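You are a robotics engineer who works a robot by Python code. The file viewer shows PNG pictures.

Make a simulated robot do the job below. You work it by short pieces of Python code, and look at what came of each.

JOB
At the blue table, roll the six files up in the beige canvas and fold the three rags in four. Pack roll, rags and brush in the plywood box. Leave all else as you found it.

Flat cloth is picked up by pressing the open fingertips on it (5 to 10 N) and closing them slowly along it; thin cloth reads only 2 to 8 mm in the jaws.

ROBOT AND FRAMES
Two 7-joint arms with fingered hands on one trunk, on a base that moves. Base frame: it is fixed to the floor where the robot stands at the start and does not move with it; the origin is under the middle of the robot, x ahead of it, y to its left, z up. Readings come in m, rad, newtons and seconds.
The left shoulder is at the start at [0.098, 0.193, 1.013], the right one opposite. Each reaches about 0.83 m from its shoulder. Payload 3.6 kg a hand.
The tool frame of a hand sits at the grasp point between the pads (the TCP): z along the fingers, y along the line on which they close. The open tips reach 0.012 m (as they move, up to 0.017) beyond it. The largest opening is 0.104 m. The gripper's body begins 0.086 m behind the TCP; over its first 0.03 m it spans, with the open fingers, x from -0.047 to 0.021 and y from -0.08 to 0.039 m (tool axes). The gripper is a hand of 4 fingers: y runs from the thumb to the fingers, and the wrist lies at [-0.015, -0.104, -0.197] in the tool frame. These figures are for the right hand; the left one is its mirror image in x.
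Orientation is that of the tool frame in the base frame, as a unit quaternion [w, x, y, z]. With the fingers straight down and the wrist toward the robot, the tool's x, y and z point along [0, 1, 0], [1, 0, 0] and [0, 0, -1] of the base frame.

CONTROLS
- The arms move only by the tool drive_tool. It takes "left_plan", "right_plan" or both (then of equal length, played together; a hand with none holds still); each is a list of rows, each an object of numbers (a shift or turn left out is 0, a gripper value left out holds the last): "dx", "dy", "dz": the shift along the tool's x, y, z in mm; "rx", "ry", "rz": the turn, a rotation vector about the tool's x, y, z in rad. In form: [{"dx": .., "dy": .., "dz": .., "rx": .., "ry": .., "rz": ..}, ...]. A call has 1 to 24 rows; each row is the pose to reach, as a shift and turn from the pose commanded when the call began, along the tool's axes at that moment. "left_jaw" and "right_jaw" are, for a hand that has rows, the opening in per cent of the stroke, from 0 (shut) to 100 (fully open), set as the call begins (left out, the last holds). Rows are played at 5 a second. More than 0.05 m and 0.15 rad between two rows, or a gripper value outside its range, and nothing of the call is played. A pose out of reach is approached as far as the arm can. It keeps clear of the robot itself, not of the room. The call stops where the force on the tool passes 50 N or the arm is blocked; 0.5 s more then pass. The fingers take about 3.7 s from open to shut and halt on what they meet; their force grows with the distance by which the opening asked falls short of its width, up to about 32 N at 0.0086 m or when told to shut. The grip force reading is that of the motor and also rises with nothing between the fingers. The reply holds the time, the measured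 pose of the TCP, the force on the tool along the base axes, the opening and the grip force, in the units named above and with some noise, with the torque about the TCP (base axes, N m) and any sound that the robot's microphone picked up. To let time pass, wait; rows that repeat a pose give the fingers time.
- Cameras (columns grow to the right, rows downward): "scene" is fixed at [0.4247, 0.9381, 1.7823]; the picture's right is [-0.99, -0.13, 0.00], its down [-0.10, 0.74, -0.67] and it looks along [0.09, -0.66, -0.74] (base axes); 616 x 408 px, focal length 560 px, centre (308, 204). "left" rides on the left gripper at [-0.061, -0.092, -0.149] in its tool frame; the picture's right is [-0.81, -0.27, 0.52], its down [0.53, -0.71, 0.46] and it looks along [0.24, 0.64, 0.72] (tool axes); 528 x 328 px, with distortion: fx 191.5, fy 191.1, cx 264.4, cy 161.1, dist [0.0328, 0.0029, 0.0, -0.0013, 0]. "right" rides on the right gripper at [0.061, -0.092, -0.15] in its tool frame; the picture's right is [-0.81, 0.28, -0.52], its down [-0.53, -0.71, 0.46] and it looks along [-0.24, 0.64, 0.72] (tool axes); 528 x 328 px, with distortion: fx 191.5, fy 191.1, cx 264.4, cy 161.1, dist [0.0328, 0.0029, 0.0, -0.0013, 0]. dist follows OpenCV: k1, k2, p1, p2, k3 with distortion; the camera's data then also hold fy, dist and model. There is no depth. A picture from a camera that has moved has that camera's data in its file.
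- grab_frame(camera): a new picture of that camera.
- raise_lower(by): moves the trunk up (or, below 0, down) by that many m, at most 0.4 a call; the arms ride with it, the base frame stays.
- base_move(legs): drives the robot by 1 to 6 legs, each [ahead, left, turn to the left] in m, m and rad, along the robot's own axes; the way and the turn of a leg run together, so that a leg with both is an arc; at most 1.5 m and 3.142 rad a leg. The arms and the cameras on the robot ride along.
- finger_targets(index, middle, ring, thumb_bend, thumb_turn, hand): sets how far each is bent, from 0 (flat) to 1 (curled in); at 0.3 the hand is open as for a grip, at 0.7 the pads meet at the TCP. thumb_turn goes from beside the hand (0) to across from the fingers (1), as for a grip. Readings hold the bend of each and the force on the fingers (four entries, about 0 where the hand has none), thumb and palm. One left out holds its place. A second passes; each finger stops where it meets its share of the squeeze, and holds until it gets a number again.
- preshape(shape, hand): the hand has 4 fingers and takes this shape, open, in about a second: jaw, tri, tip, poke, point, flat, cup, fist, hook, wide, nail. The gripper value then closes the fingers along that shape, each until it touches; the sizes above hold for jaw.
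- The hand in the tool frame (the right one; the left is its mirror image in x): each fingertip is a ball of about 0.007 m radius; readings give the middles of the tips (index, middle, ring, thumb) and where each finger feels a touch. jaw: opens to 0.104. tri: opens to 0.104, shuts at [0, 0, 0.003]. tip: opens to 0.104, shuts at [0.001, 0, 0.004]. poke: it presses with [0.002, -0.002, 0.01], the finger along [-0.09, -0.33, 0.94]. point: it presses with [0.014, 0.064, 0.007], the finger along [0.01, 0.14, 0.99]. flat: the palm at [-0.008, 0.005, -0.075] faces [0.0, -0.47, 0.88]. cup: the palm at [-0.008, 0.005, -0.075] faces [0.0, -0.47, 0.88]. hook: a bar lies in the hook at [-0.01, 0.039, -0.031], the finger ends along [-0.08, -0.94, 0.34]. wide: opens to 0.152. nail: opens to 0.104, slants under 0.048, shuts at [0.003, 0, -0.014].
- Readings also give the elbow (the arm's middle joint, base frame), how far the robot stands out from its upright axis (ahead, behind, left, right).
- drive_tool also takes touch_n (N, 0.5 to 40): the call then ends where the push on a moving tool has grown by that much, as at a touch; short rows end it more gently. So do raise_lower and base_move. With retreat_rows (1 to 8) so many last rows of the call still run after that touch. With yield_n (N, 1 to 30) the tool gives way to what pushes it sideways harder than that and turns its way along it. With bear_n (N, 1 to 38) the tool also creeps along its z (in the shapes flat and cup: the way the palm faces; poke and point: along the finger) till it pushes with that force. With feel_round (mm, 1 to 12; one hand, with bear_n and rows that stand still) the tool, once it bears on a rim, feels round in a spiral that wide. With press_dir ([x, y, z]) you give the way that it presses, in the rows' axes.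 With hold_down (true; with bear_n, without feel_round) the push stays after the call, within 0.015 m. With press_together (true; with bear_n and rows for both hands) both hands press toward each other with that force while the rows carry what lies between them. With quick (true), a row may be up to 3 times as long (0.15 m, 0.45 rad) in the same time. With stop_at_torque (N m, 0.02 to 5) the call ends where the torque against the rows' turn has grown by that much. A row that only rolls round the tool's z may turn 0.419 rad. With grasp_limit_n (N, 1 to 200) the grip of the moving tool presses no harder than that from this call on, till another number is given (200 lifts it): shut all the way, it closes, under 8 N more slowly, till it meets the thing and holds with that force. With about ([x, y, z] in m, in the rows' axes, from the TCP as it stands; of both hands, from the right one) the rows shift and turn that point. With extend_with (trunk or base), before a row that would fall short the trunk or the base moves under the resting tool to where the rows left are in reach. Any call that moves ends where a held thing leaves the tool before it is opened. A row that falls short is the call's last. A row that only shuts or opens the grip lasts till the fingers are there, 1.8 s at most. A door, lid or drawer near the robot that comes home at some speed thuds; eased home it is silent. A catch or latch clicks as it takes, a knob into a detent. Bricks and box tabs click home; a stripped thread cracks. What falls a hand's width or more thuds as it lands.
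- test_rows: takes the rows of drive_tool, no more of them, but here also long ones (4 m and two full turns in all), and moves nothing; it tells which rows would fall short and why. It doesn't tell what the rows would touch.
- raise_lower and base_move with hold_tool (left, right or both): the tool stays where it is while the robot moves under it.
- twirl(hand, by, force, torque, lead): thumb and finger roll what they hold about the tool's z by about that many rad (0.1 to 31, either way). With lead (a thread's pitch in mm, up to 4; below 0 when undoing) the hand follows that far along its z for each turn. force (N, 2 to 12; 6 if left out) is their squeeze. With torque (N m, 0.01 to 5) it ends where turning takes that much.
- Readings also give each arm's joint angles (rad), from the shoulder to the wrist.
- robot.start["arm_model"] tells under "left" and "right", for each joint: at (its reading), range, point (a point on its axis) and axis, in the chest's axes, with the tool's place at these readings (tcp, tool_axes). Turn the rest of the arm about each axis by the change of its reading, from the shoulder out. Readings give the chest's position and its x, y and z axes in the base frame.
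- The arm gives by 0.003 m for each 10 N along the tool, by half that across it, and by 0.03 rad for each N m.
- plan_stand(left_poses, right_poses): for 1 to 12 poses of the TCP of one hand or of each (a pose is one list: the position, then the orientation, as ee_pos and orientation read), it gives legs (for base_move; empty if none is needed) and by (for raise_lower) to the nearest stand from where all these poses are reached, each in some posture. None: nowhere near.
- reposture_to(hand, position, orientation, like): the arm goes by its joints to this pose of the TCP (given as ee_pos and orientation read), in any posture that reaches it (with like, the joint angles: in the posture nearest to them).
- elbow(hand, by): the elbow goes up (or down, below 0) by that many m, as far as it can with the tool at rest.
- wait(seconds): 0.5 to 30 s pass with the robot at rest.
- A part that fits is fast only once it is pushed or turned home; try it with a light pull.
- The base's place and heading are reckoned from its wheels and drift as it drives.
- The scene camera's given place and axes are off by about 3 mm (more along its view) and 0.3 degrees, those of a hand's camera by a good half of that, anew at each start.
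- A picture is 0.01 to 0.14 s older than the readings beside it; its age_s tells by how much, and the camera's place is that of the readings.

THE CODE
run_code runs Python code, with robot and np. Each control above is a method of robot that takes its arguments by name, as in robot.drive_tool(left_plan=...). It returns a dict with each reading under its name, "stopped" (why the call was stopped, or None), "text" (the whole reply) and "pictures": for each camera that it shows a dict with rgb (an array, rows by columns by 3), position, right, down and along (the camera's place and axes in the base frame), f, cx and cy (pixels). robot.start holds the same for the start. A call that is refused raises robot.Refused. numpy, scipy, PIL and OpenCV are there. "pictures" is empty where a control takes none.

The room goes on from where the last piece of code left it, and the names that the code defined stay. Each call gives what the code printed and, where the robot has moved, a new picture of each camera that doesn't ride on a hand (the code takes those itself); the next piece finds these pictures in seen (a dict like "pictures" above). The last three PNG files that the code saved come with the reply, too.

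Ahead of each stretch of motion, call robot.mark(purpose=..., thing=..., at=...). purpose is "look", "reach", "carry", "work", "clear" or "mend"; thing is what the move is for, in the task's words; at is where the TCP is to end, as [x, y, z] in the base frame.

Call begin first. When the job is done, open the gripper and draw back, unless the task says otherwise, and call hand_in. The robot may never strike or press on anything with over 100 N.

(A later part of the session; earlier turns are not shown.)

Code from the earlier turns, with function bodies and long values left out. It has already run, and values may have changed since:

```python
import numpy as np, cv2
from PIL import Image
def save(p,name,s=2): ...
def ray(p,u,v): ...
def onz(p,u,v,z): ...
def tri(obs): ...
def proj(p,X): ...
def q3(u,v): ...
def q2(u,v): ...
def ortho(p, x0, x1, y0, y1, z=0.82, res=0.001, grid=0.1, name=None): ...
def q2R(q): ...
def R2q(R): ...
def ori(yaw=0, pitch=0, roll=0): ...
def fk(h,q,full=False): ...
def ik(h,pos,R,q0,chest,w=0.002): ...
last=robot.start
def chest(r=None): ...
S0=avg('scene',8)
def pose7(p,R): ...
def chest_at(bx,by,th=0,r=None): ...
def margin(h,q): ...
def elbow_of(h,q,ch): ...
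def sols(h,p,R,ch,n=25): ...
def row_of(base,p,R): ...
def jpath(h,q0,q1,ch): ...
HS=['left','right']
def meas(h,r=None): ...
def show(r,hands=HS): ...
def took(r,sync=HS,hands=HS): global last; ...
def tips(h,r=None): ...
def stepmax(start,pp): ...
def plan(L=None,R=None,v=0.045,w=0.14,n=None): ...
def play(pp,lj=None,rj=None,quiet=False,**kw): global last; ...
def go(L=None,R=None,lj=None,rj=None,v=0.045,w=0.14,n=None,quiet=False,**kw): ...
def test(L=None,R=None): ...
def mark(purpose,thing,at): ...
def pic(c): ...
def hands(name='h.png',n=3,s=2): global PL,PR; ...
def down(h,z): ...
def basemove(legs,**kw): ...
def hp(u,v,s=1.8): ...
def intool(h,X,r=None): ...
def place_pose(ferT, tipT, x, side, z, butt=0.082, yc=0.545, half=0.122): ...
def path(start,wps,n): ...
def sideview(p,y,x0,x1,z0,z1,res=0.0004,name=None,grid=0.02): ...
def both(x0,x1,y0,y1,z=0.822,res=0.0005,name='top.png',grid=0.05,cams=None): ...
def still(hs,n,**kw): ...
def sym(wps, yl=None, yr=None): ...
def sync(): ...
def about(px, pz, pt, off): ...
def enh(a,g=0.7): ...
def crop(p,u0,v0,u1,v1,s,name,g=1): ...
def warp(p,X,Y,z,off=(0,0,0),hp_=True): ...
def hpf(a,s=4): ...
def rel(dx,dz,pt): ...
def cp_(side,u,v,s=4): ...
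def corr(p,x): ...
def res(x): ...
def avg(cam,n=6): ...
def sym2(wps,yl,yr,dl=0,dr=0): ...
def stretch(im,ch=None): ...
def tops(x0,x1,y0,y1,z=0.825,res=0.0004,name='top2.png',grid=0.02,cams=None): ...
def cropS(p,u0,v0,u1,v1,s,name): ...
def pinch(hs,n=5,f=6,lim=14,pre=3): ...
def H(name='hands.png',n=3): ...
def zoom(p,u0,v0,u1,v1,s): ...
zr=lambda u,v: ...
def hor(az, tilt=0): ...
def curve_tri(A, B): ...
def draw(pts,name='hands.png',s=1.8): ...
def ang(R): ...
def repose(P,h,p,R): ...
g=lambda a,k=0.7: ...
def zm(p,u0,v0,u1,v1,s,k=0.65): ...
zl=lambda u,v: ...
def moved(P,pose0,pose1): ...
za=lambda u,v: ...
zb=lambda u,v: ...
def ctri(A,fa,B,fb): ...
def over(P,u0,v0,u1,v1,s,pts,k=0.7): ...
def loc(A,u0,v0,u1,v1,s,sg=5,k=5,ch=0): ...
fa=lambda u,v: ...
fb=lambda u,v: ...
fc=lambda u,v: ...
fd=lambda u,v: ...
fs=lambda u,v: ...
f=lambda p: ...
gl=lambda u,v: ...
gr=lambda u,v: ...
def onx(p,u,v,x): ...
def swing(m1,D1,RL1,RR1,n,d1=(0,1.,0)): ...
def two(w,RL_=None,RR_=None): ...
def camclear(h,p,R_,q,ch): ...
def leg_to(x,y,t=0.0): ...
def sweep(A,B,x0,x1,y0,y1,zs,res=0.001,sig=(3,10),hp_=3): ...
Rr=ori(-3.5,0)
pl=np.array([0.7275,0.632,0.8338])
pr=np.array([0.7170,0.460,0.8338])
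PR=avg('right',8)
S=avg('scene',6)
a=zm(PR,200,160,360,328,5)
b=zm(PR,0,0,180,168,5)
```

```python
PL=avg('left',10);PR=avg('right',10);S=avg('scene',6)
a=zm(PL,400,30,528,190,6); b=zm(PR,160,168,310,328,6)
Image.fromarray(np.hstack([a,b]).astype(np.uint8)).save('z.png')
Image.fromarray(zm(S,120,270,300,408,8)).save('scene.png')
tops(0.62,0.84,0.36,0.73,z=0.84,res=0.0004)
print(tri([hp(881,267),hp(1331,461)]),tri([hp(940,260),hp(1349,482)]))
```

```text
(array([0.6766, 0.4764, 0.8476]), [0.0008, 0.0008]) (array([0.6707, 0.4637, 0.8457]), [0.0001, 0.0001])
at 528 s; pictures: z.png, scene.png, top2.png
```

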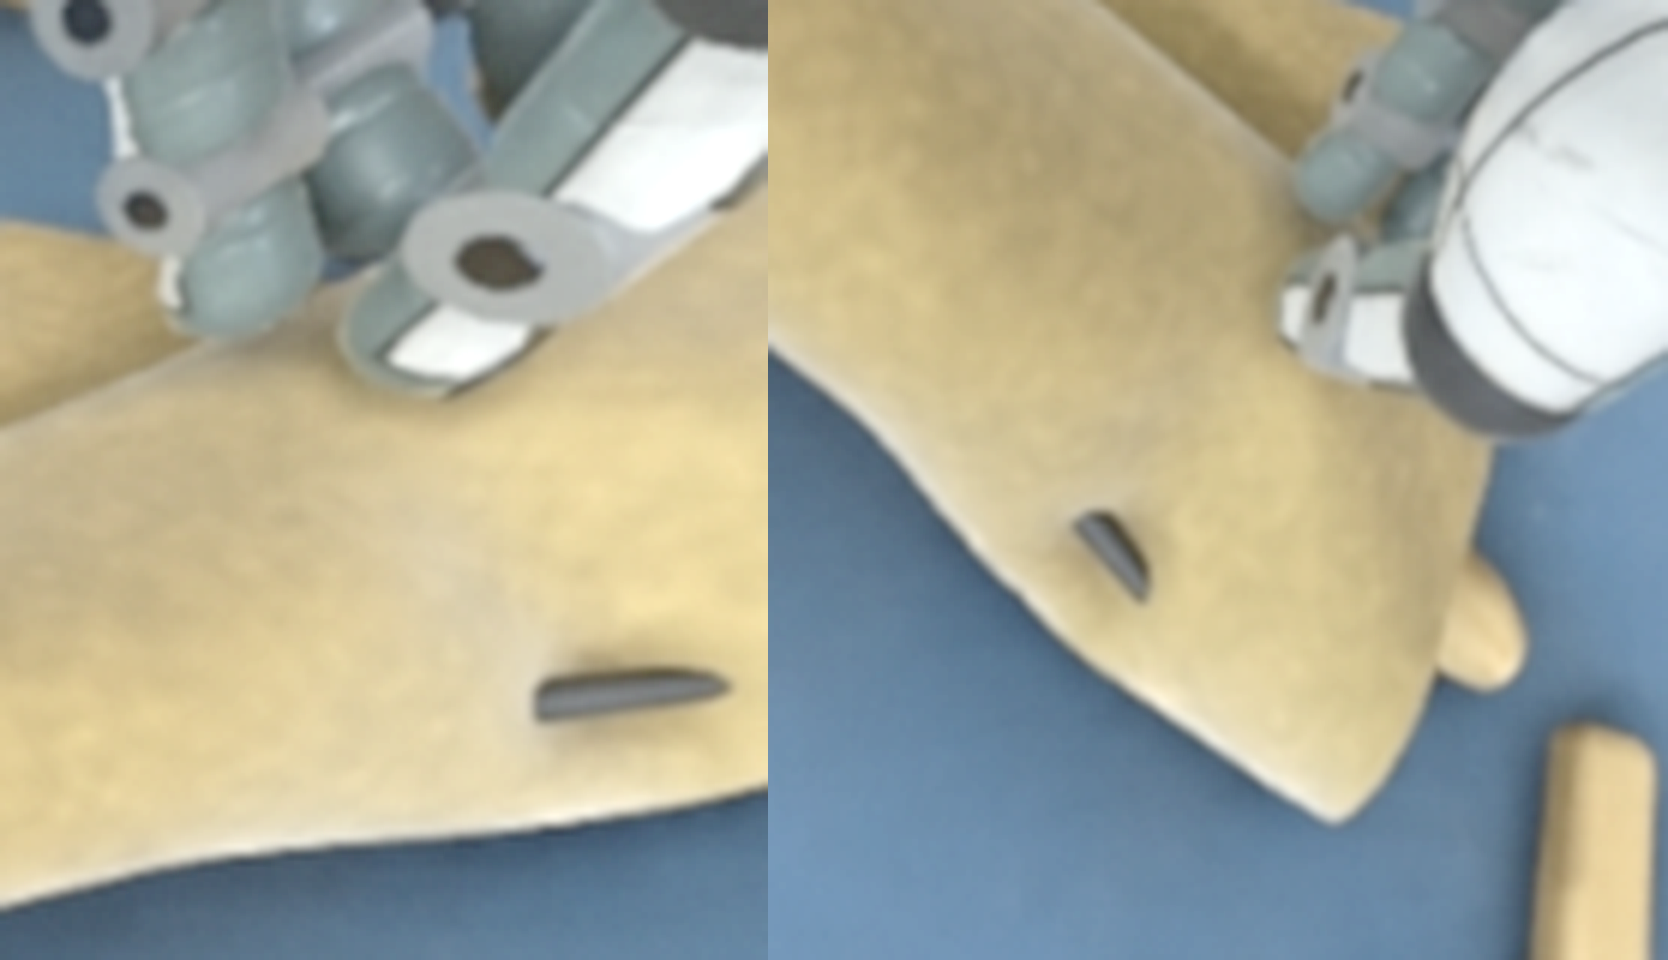

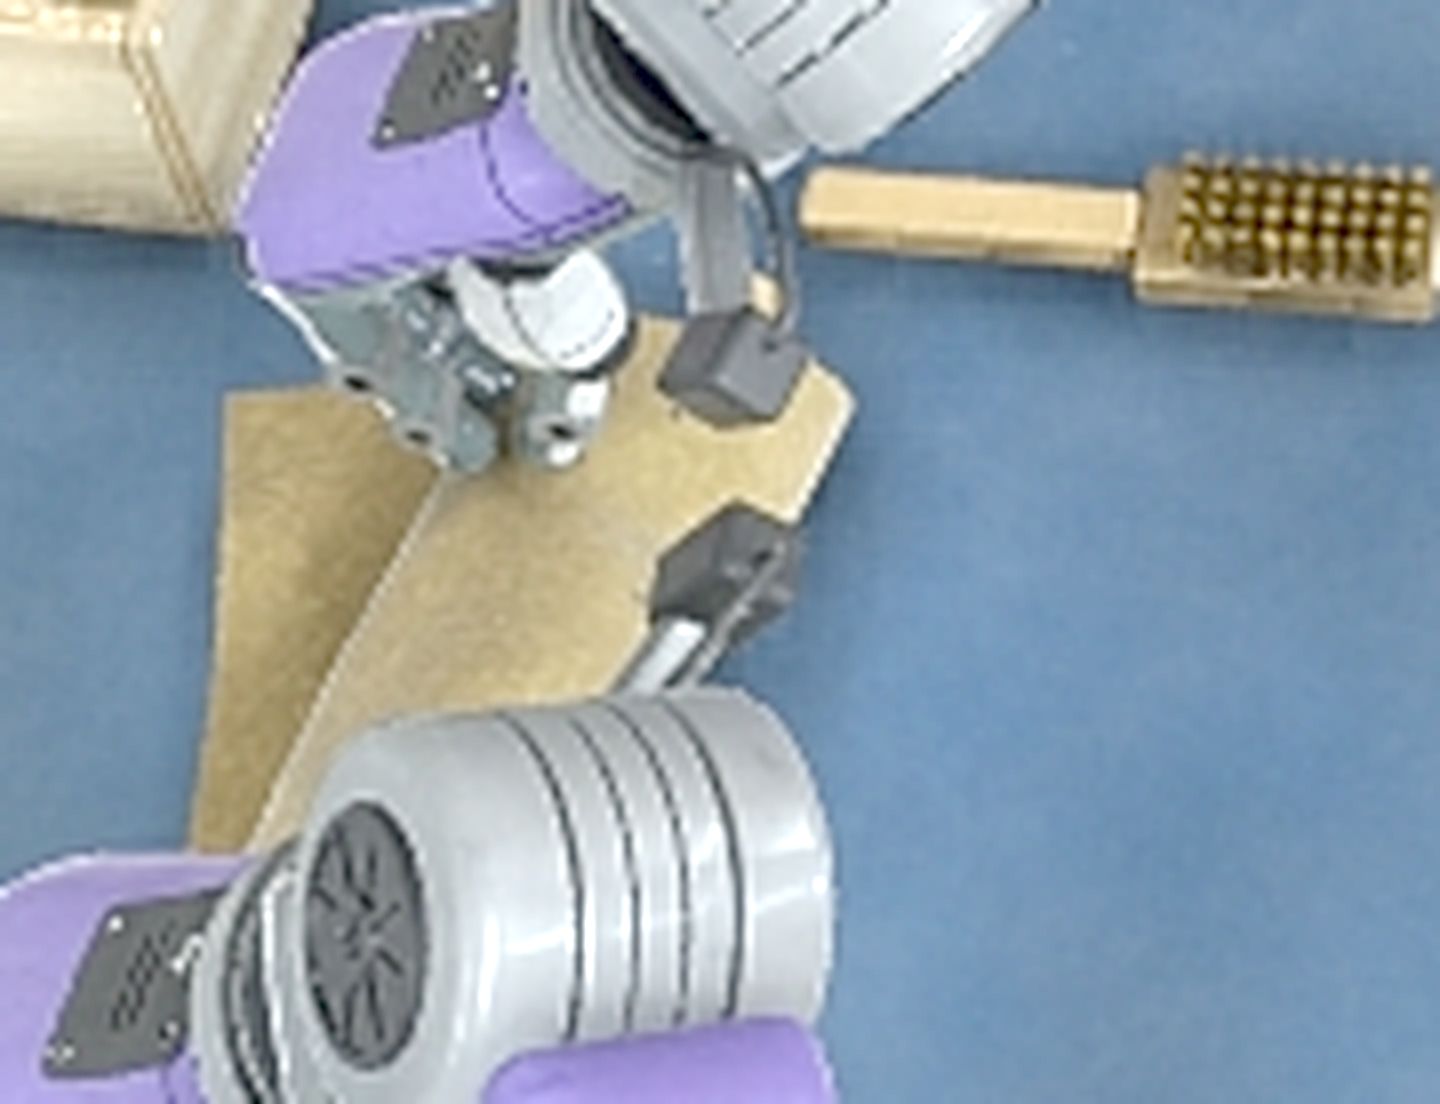

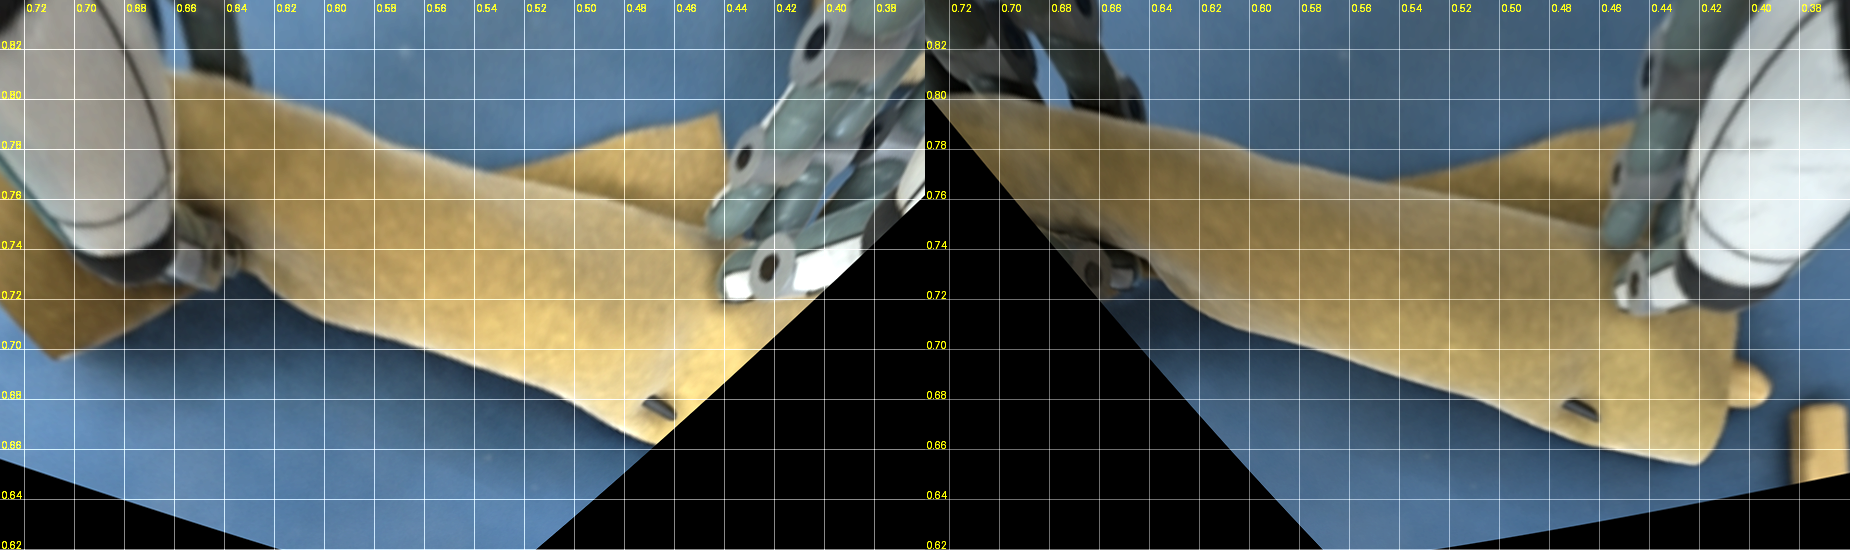

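```python
im=Image.open('hands.png').crop((700,0,950,300)).resize((1000,1200),Image.LANCZOS);im.save('z.png')
for uv in [(914,102),(936,94)]:
    print(uv,[np.round(onz(*hp(*uv),z),3) for z in (0.825,0.835,0.845,0.855)])
ortho(S0,0.45,1.13,0.3,0.75,z=0.826,res=0.0006,grid=0.05,name='top2.png')
import glob,os
print(sorted(glob.glob('*.png')))
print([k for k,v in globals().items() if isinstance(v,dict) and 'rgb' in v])
```

```text
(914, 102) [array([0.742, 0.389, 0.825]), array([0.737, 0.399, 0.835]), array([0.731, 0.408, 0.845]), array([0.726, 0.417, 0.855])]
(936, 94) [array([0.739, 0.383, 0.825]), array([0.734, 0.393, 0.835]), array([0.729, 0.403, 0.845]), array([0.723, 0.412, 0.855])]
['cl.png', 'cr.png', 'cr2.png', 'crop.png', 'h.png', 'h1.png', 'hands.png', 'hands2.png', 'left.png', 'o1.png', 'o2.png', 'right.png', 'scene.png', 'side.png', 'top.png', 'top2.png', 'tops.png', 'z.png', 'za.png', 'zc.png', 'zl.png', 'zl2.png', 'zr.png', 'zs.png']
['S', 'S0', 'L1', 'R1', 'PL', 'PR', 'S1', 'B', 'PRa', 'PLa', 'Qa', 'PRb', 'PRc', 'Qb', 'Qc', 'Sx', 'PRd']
at 528 s; pictures: z.png, top2.png
```

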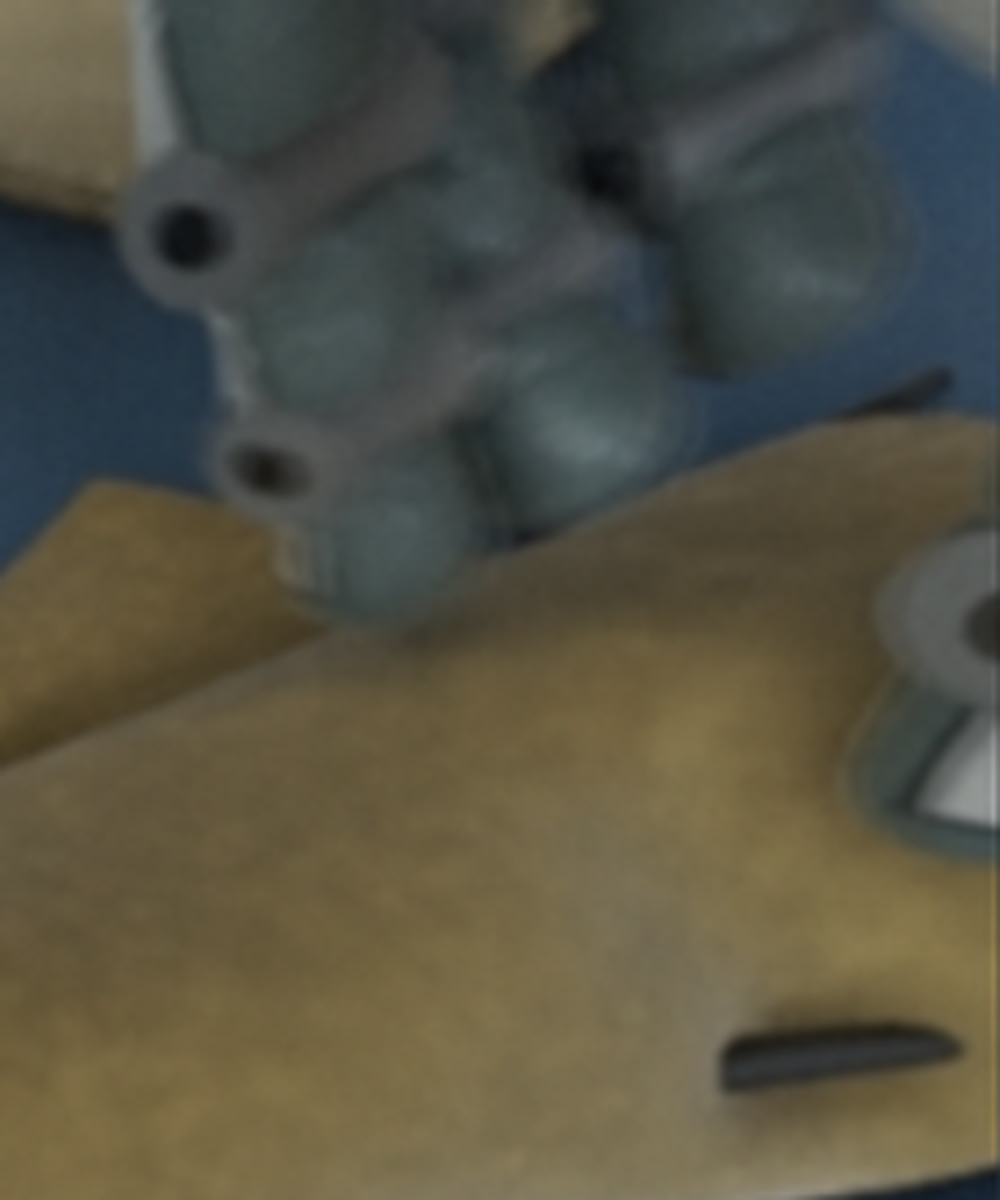

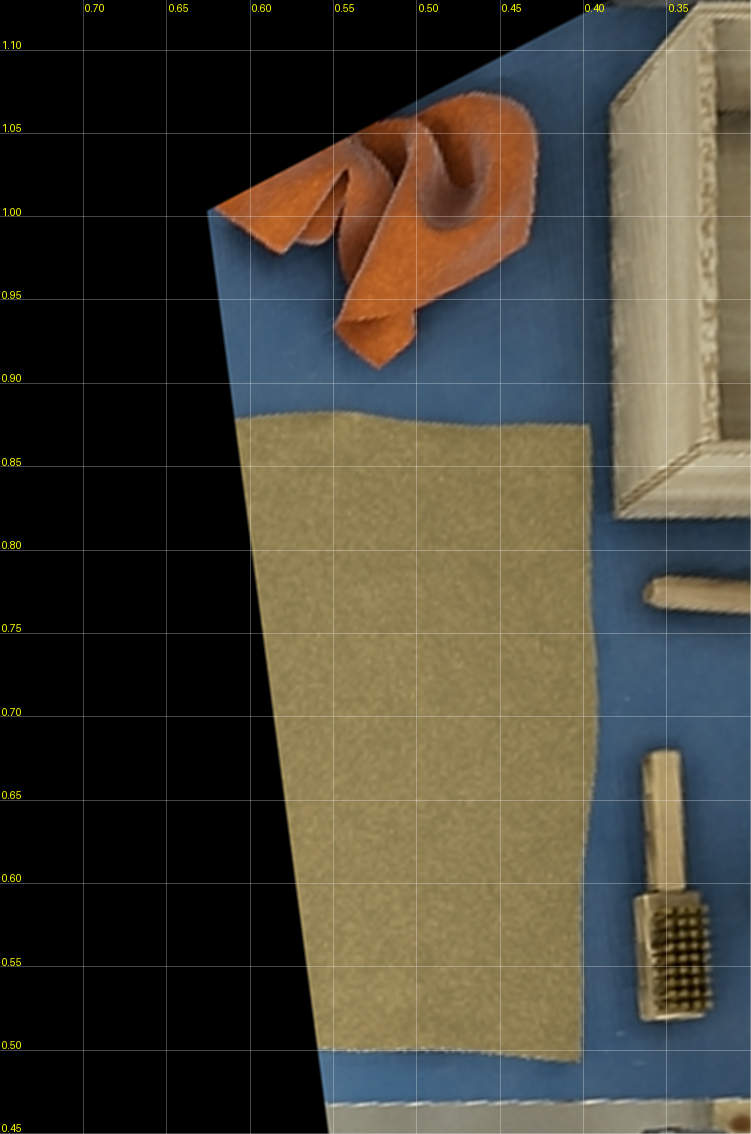

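```python
ortho(S0,0.45,0.85,-0.17,0.42,z=0.826,res=0.0004,grid=0.05,name='top2.png')
ims=[]
for n_ in ['h1.png','hands2.png','o1.png','o2.png','top.png','tops.png','side.png','crop.png']:
    i_=Image.open(n_).convert('RGB');i_.thumbnail((900,420));ims.append(i_);print(n_,i_.size)
W_=Image.new('RGB',(1800,1680))
for k,i_ in enumerate(ims): W_.paste(i_,((k%2)*900,(k//2)*420))
W_.save('z.png')
```

```text
h1.png (900, 279)
hands2.png (900, 280)
o1.png (900, 218)
o2.png (900, 360)
top.png (900, 366)
tops.png (649, 420)
side.png (390, 420)
crop.png (624, 420)
at 528 s; pictures: top2.png, z.png
```

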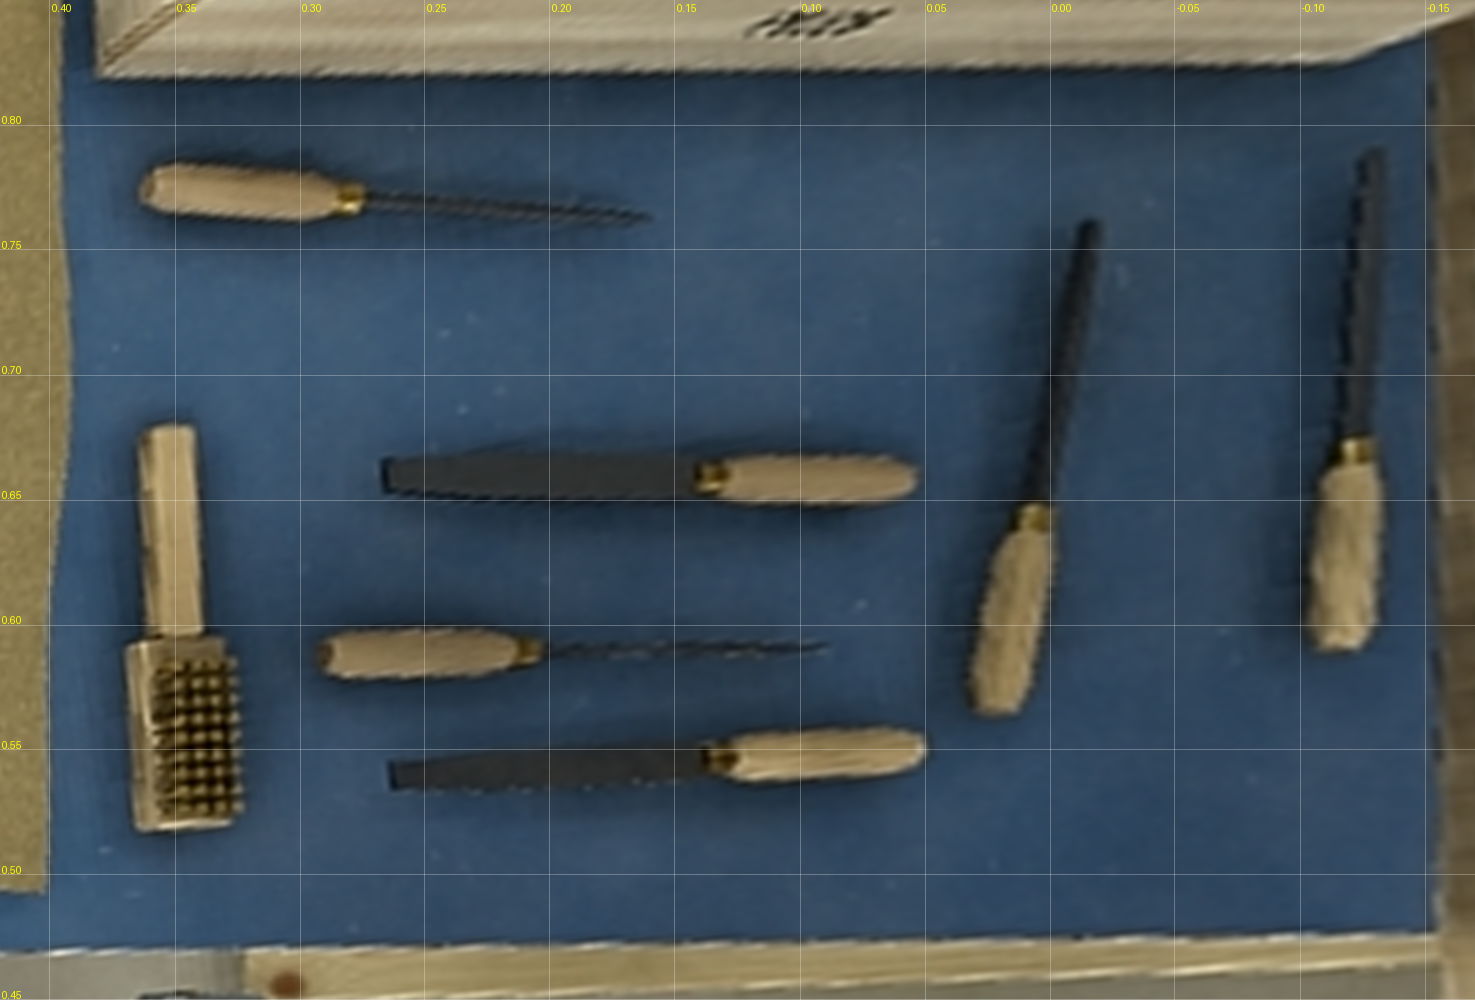

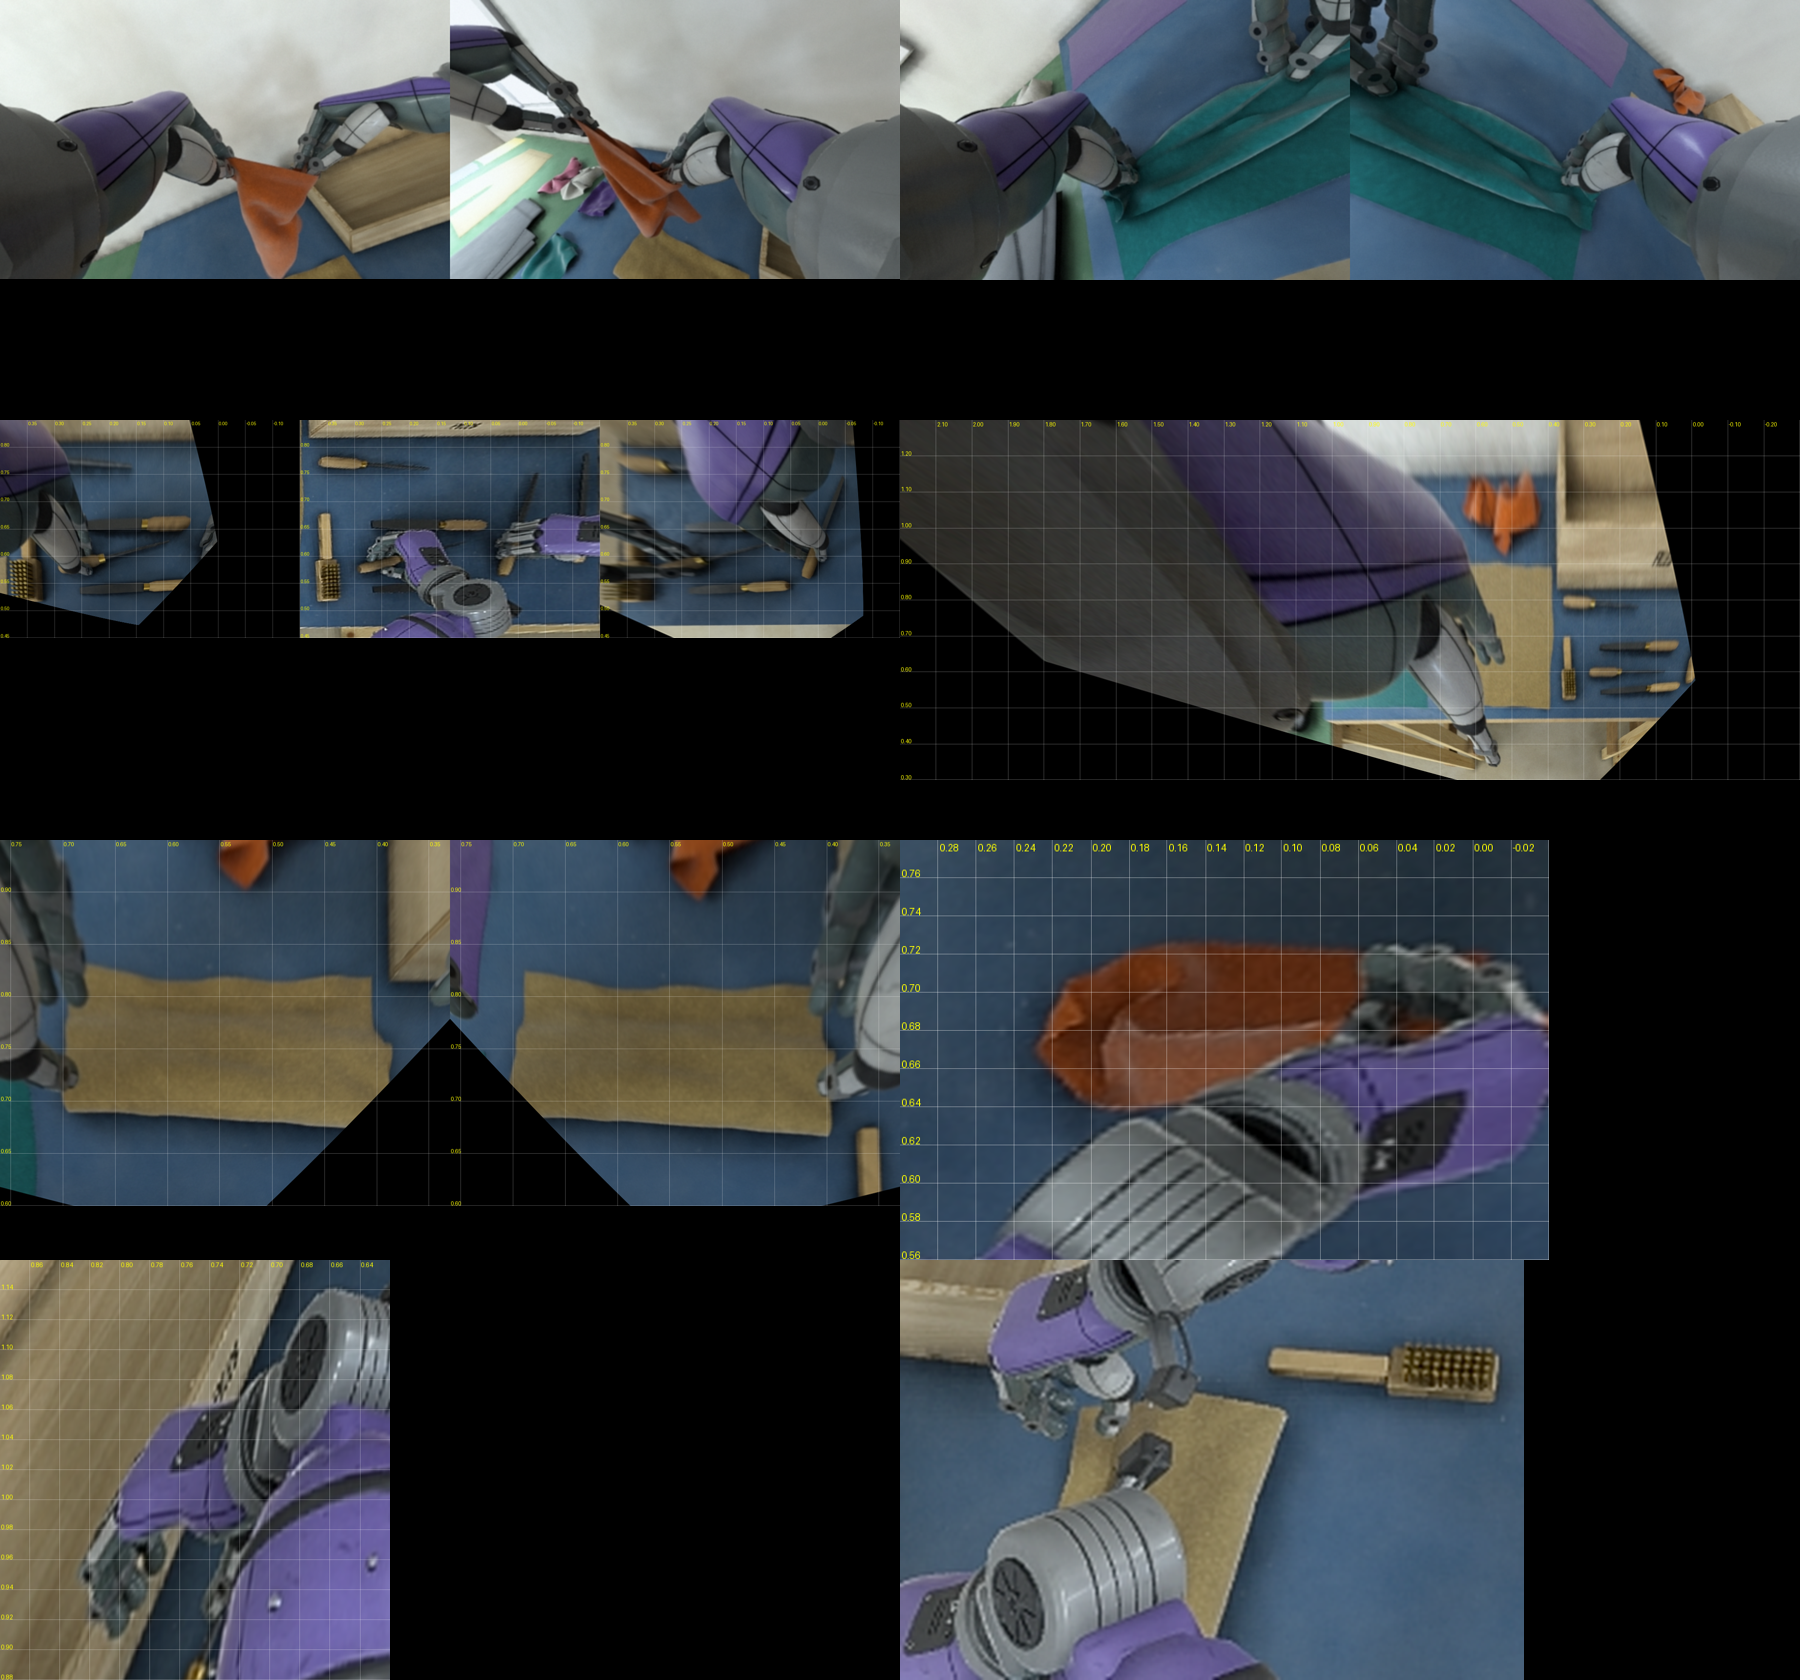

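```python
pr=np.array([0.702,0.476,0.8325]);Rr2=ori(-6,0);Rl2=ori(-15,0)
pl2=np.array([0.727,0.630,0.893])
mark('mend','roll',pr)
go(L=[(pl2,Rl2)],R=[([0.712,0.47,0.892],Rr2),([0.702,0.476,0.888],Rr2)],rj=100,n=8,quiet=True)
go(R=[(pr,Rr2)],v=0.012)
show(last)
print(last['left_fingertips'],last['right_fingertips'])
H()
```

```text
t 532.2 stopped: None
  right [0.7021 0.4757 0.8327] ypr [-5.8 -0.   0.2] F [0.5, 0.0, 0.0] w 0.1029 gf 0.1 ff [0.0, 0.0, 0.1, 0.0, 0.0, 0.1] q [ 1.66  0.58 -1.34  1.85  0.58 -1.48  1.32]
   right joints allow a turn about the tool's z of: [0.698, -2.793] | stops so far: 1
t 532.2 stopped: None
  left [0.7274 0.6298 0.8929] ypr [-15.   -0.3  -0. ] F [0.9, -0.3, -1.7] w 0.0122 gf 11.4 ff [0.0, 0.1, 0.1, 0.0, 0.1, 0.0] q [ 1.72  0.65 -1.2   1.8   0.84 -1.31  0.83]
  right [0.7021 0.4757 0.8327] ypr [-5.8 -0.   0.2] F [0.5, 0.0, 0.0] w 0.1029 gf 0.1 ff [0.0, 0.0, 0.1, 0.0, 0.0, 0.1] q [ 1.66  0.58 -1.34  1.85  0.58 -1.48  1.32]
   right joints allow a turn about the tool's z of: [0.698, -2.793] | stops so far: 1
[[-0.0049, 0.0228, 0.0028], [0.0125, 0.0032, 0.0058], [0.0284, 0.0058, 0.0015], [-0.0031, -0.0082, 0.0014]] [[0.0062, 0.0569, 0.0029], [-0.0105, 0.059, 0.0041], [-0.0267, 0.06, 0.0002], [0.0003, -0.0597, 0.0024]]
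at 532 s; pictures: scene, hands.png
```

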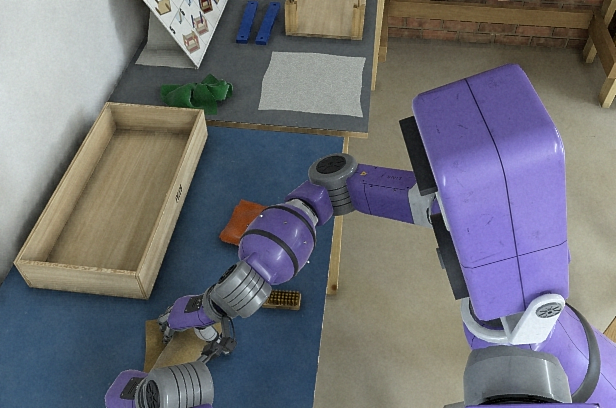

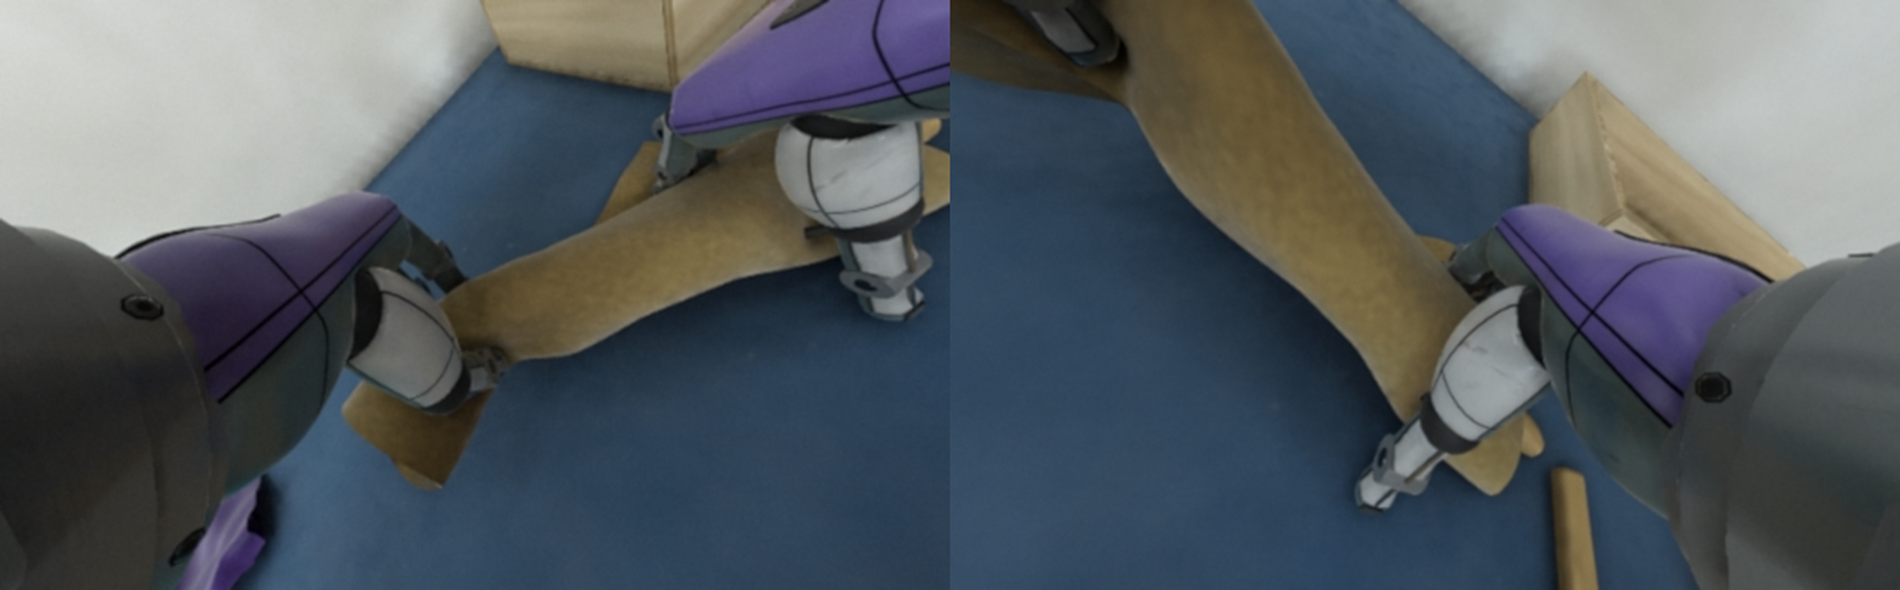

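```python
pr=np.array([0.706,0.476,0.832])
go(R=[(pr,Rr2)],rj=35,n=8,grasp_limit_n=10)
print(last['right_fingertips'],last.get('right_touch'))
H()
```

```text
t 535.4 stopped: None
  right [0.7055 0.4761 0.8324] ypr [-5.7  0.1  0.1] F [0.2, -0.1, -0.1] w 0.03 gf 0.1 ff [0.0, 0.0, 0.0, 0.0, 0.5, 0.1] q [ 1.66  0.57 -1.34  1.84  0.58 -1.47  1.32]
   right joints allow a turn about the tool's z of: [0.698, -2.793] | stops so far: 1
[[0.0055, 0.0189, 0.0041], [-0.0115, 0.0209, 0.0038], [-0.028, 0.0173, 0.001], [-0.0001, -0.0257, 0.0029]] [None, None, None, [-0.0021, -0.026, -0.0195]]
at 536 s; pictures: scene, hands.png
```

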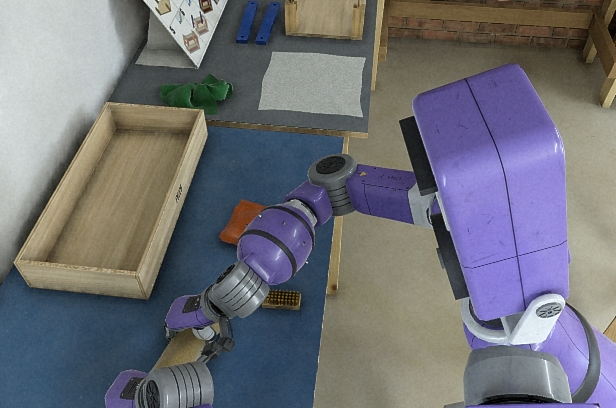

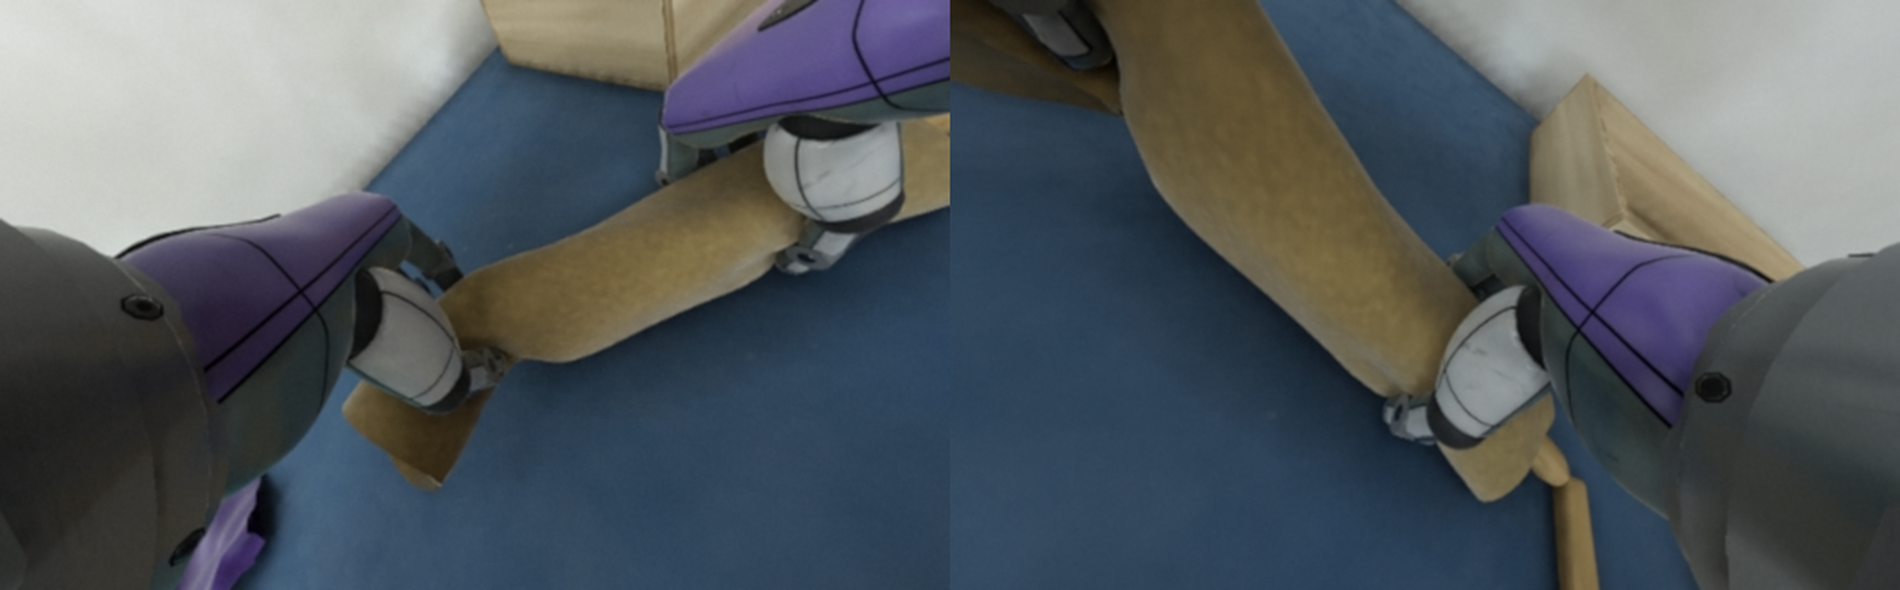

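```python
PL=avg('left',10);PR=avg('right',10);S=avg('scene',6)
a=zm(PL,400,30,528,190,6); b=zm(PR,220,168,370,328,6)
Image.fromarray(np.hstack([a,b]).astype(np.uint8)).save('z.png')
Image.fromarray(zm(S,120,270,320,408,8)).save('scene.png')
tops(0.58,0.80,0.30,0.66,z=0.832,res=0.0004)
```

```text
at 536 s; pictures: z.png, scene.png, top2.png
```

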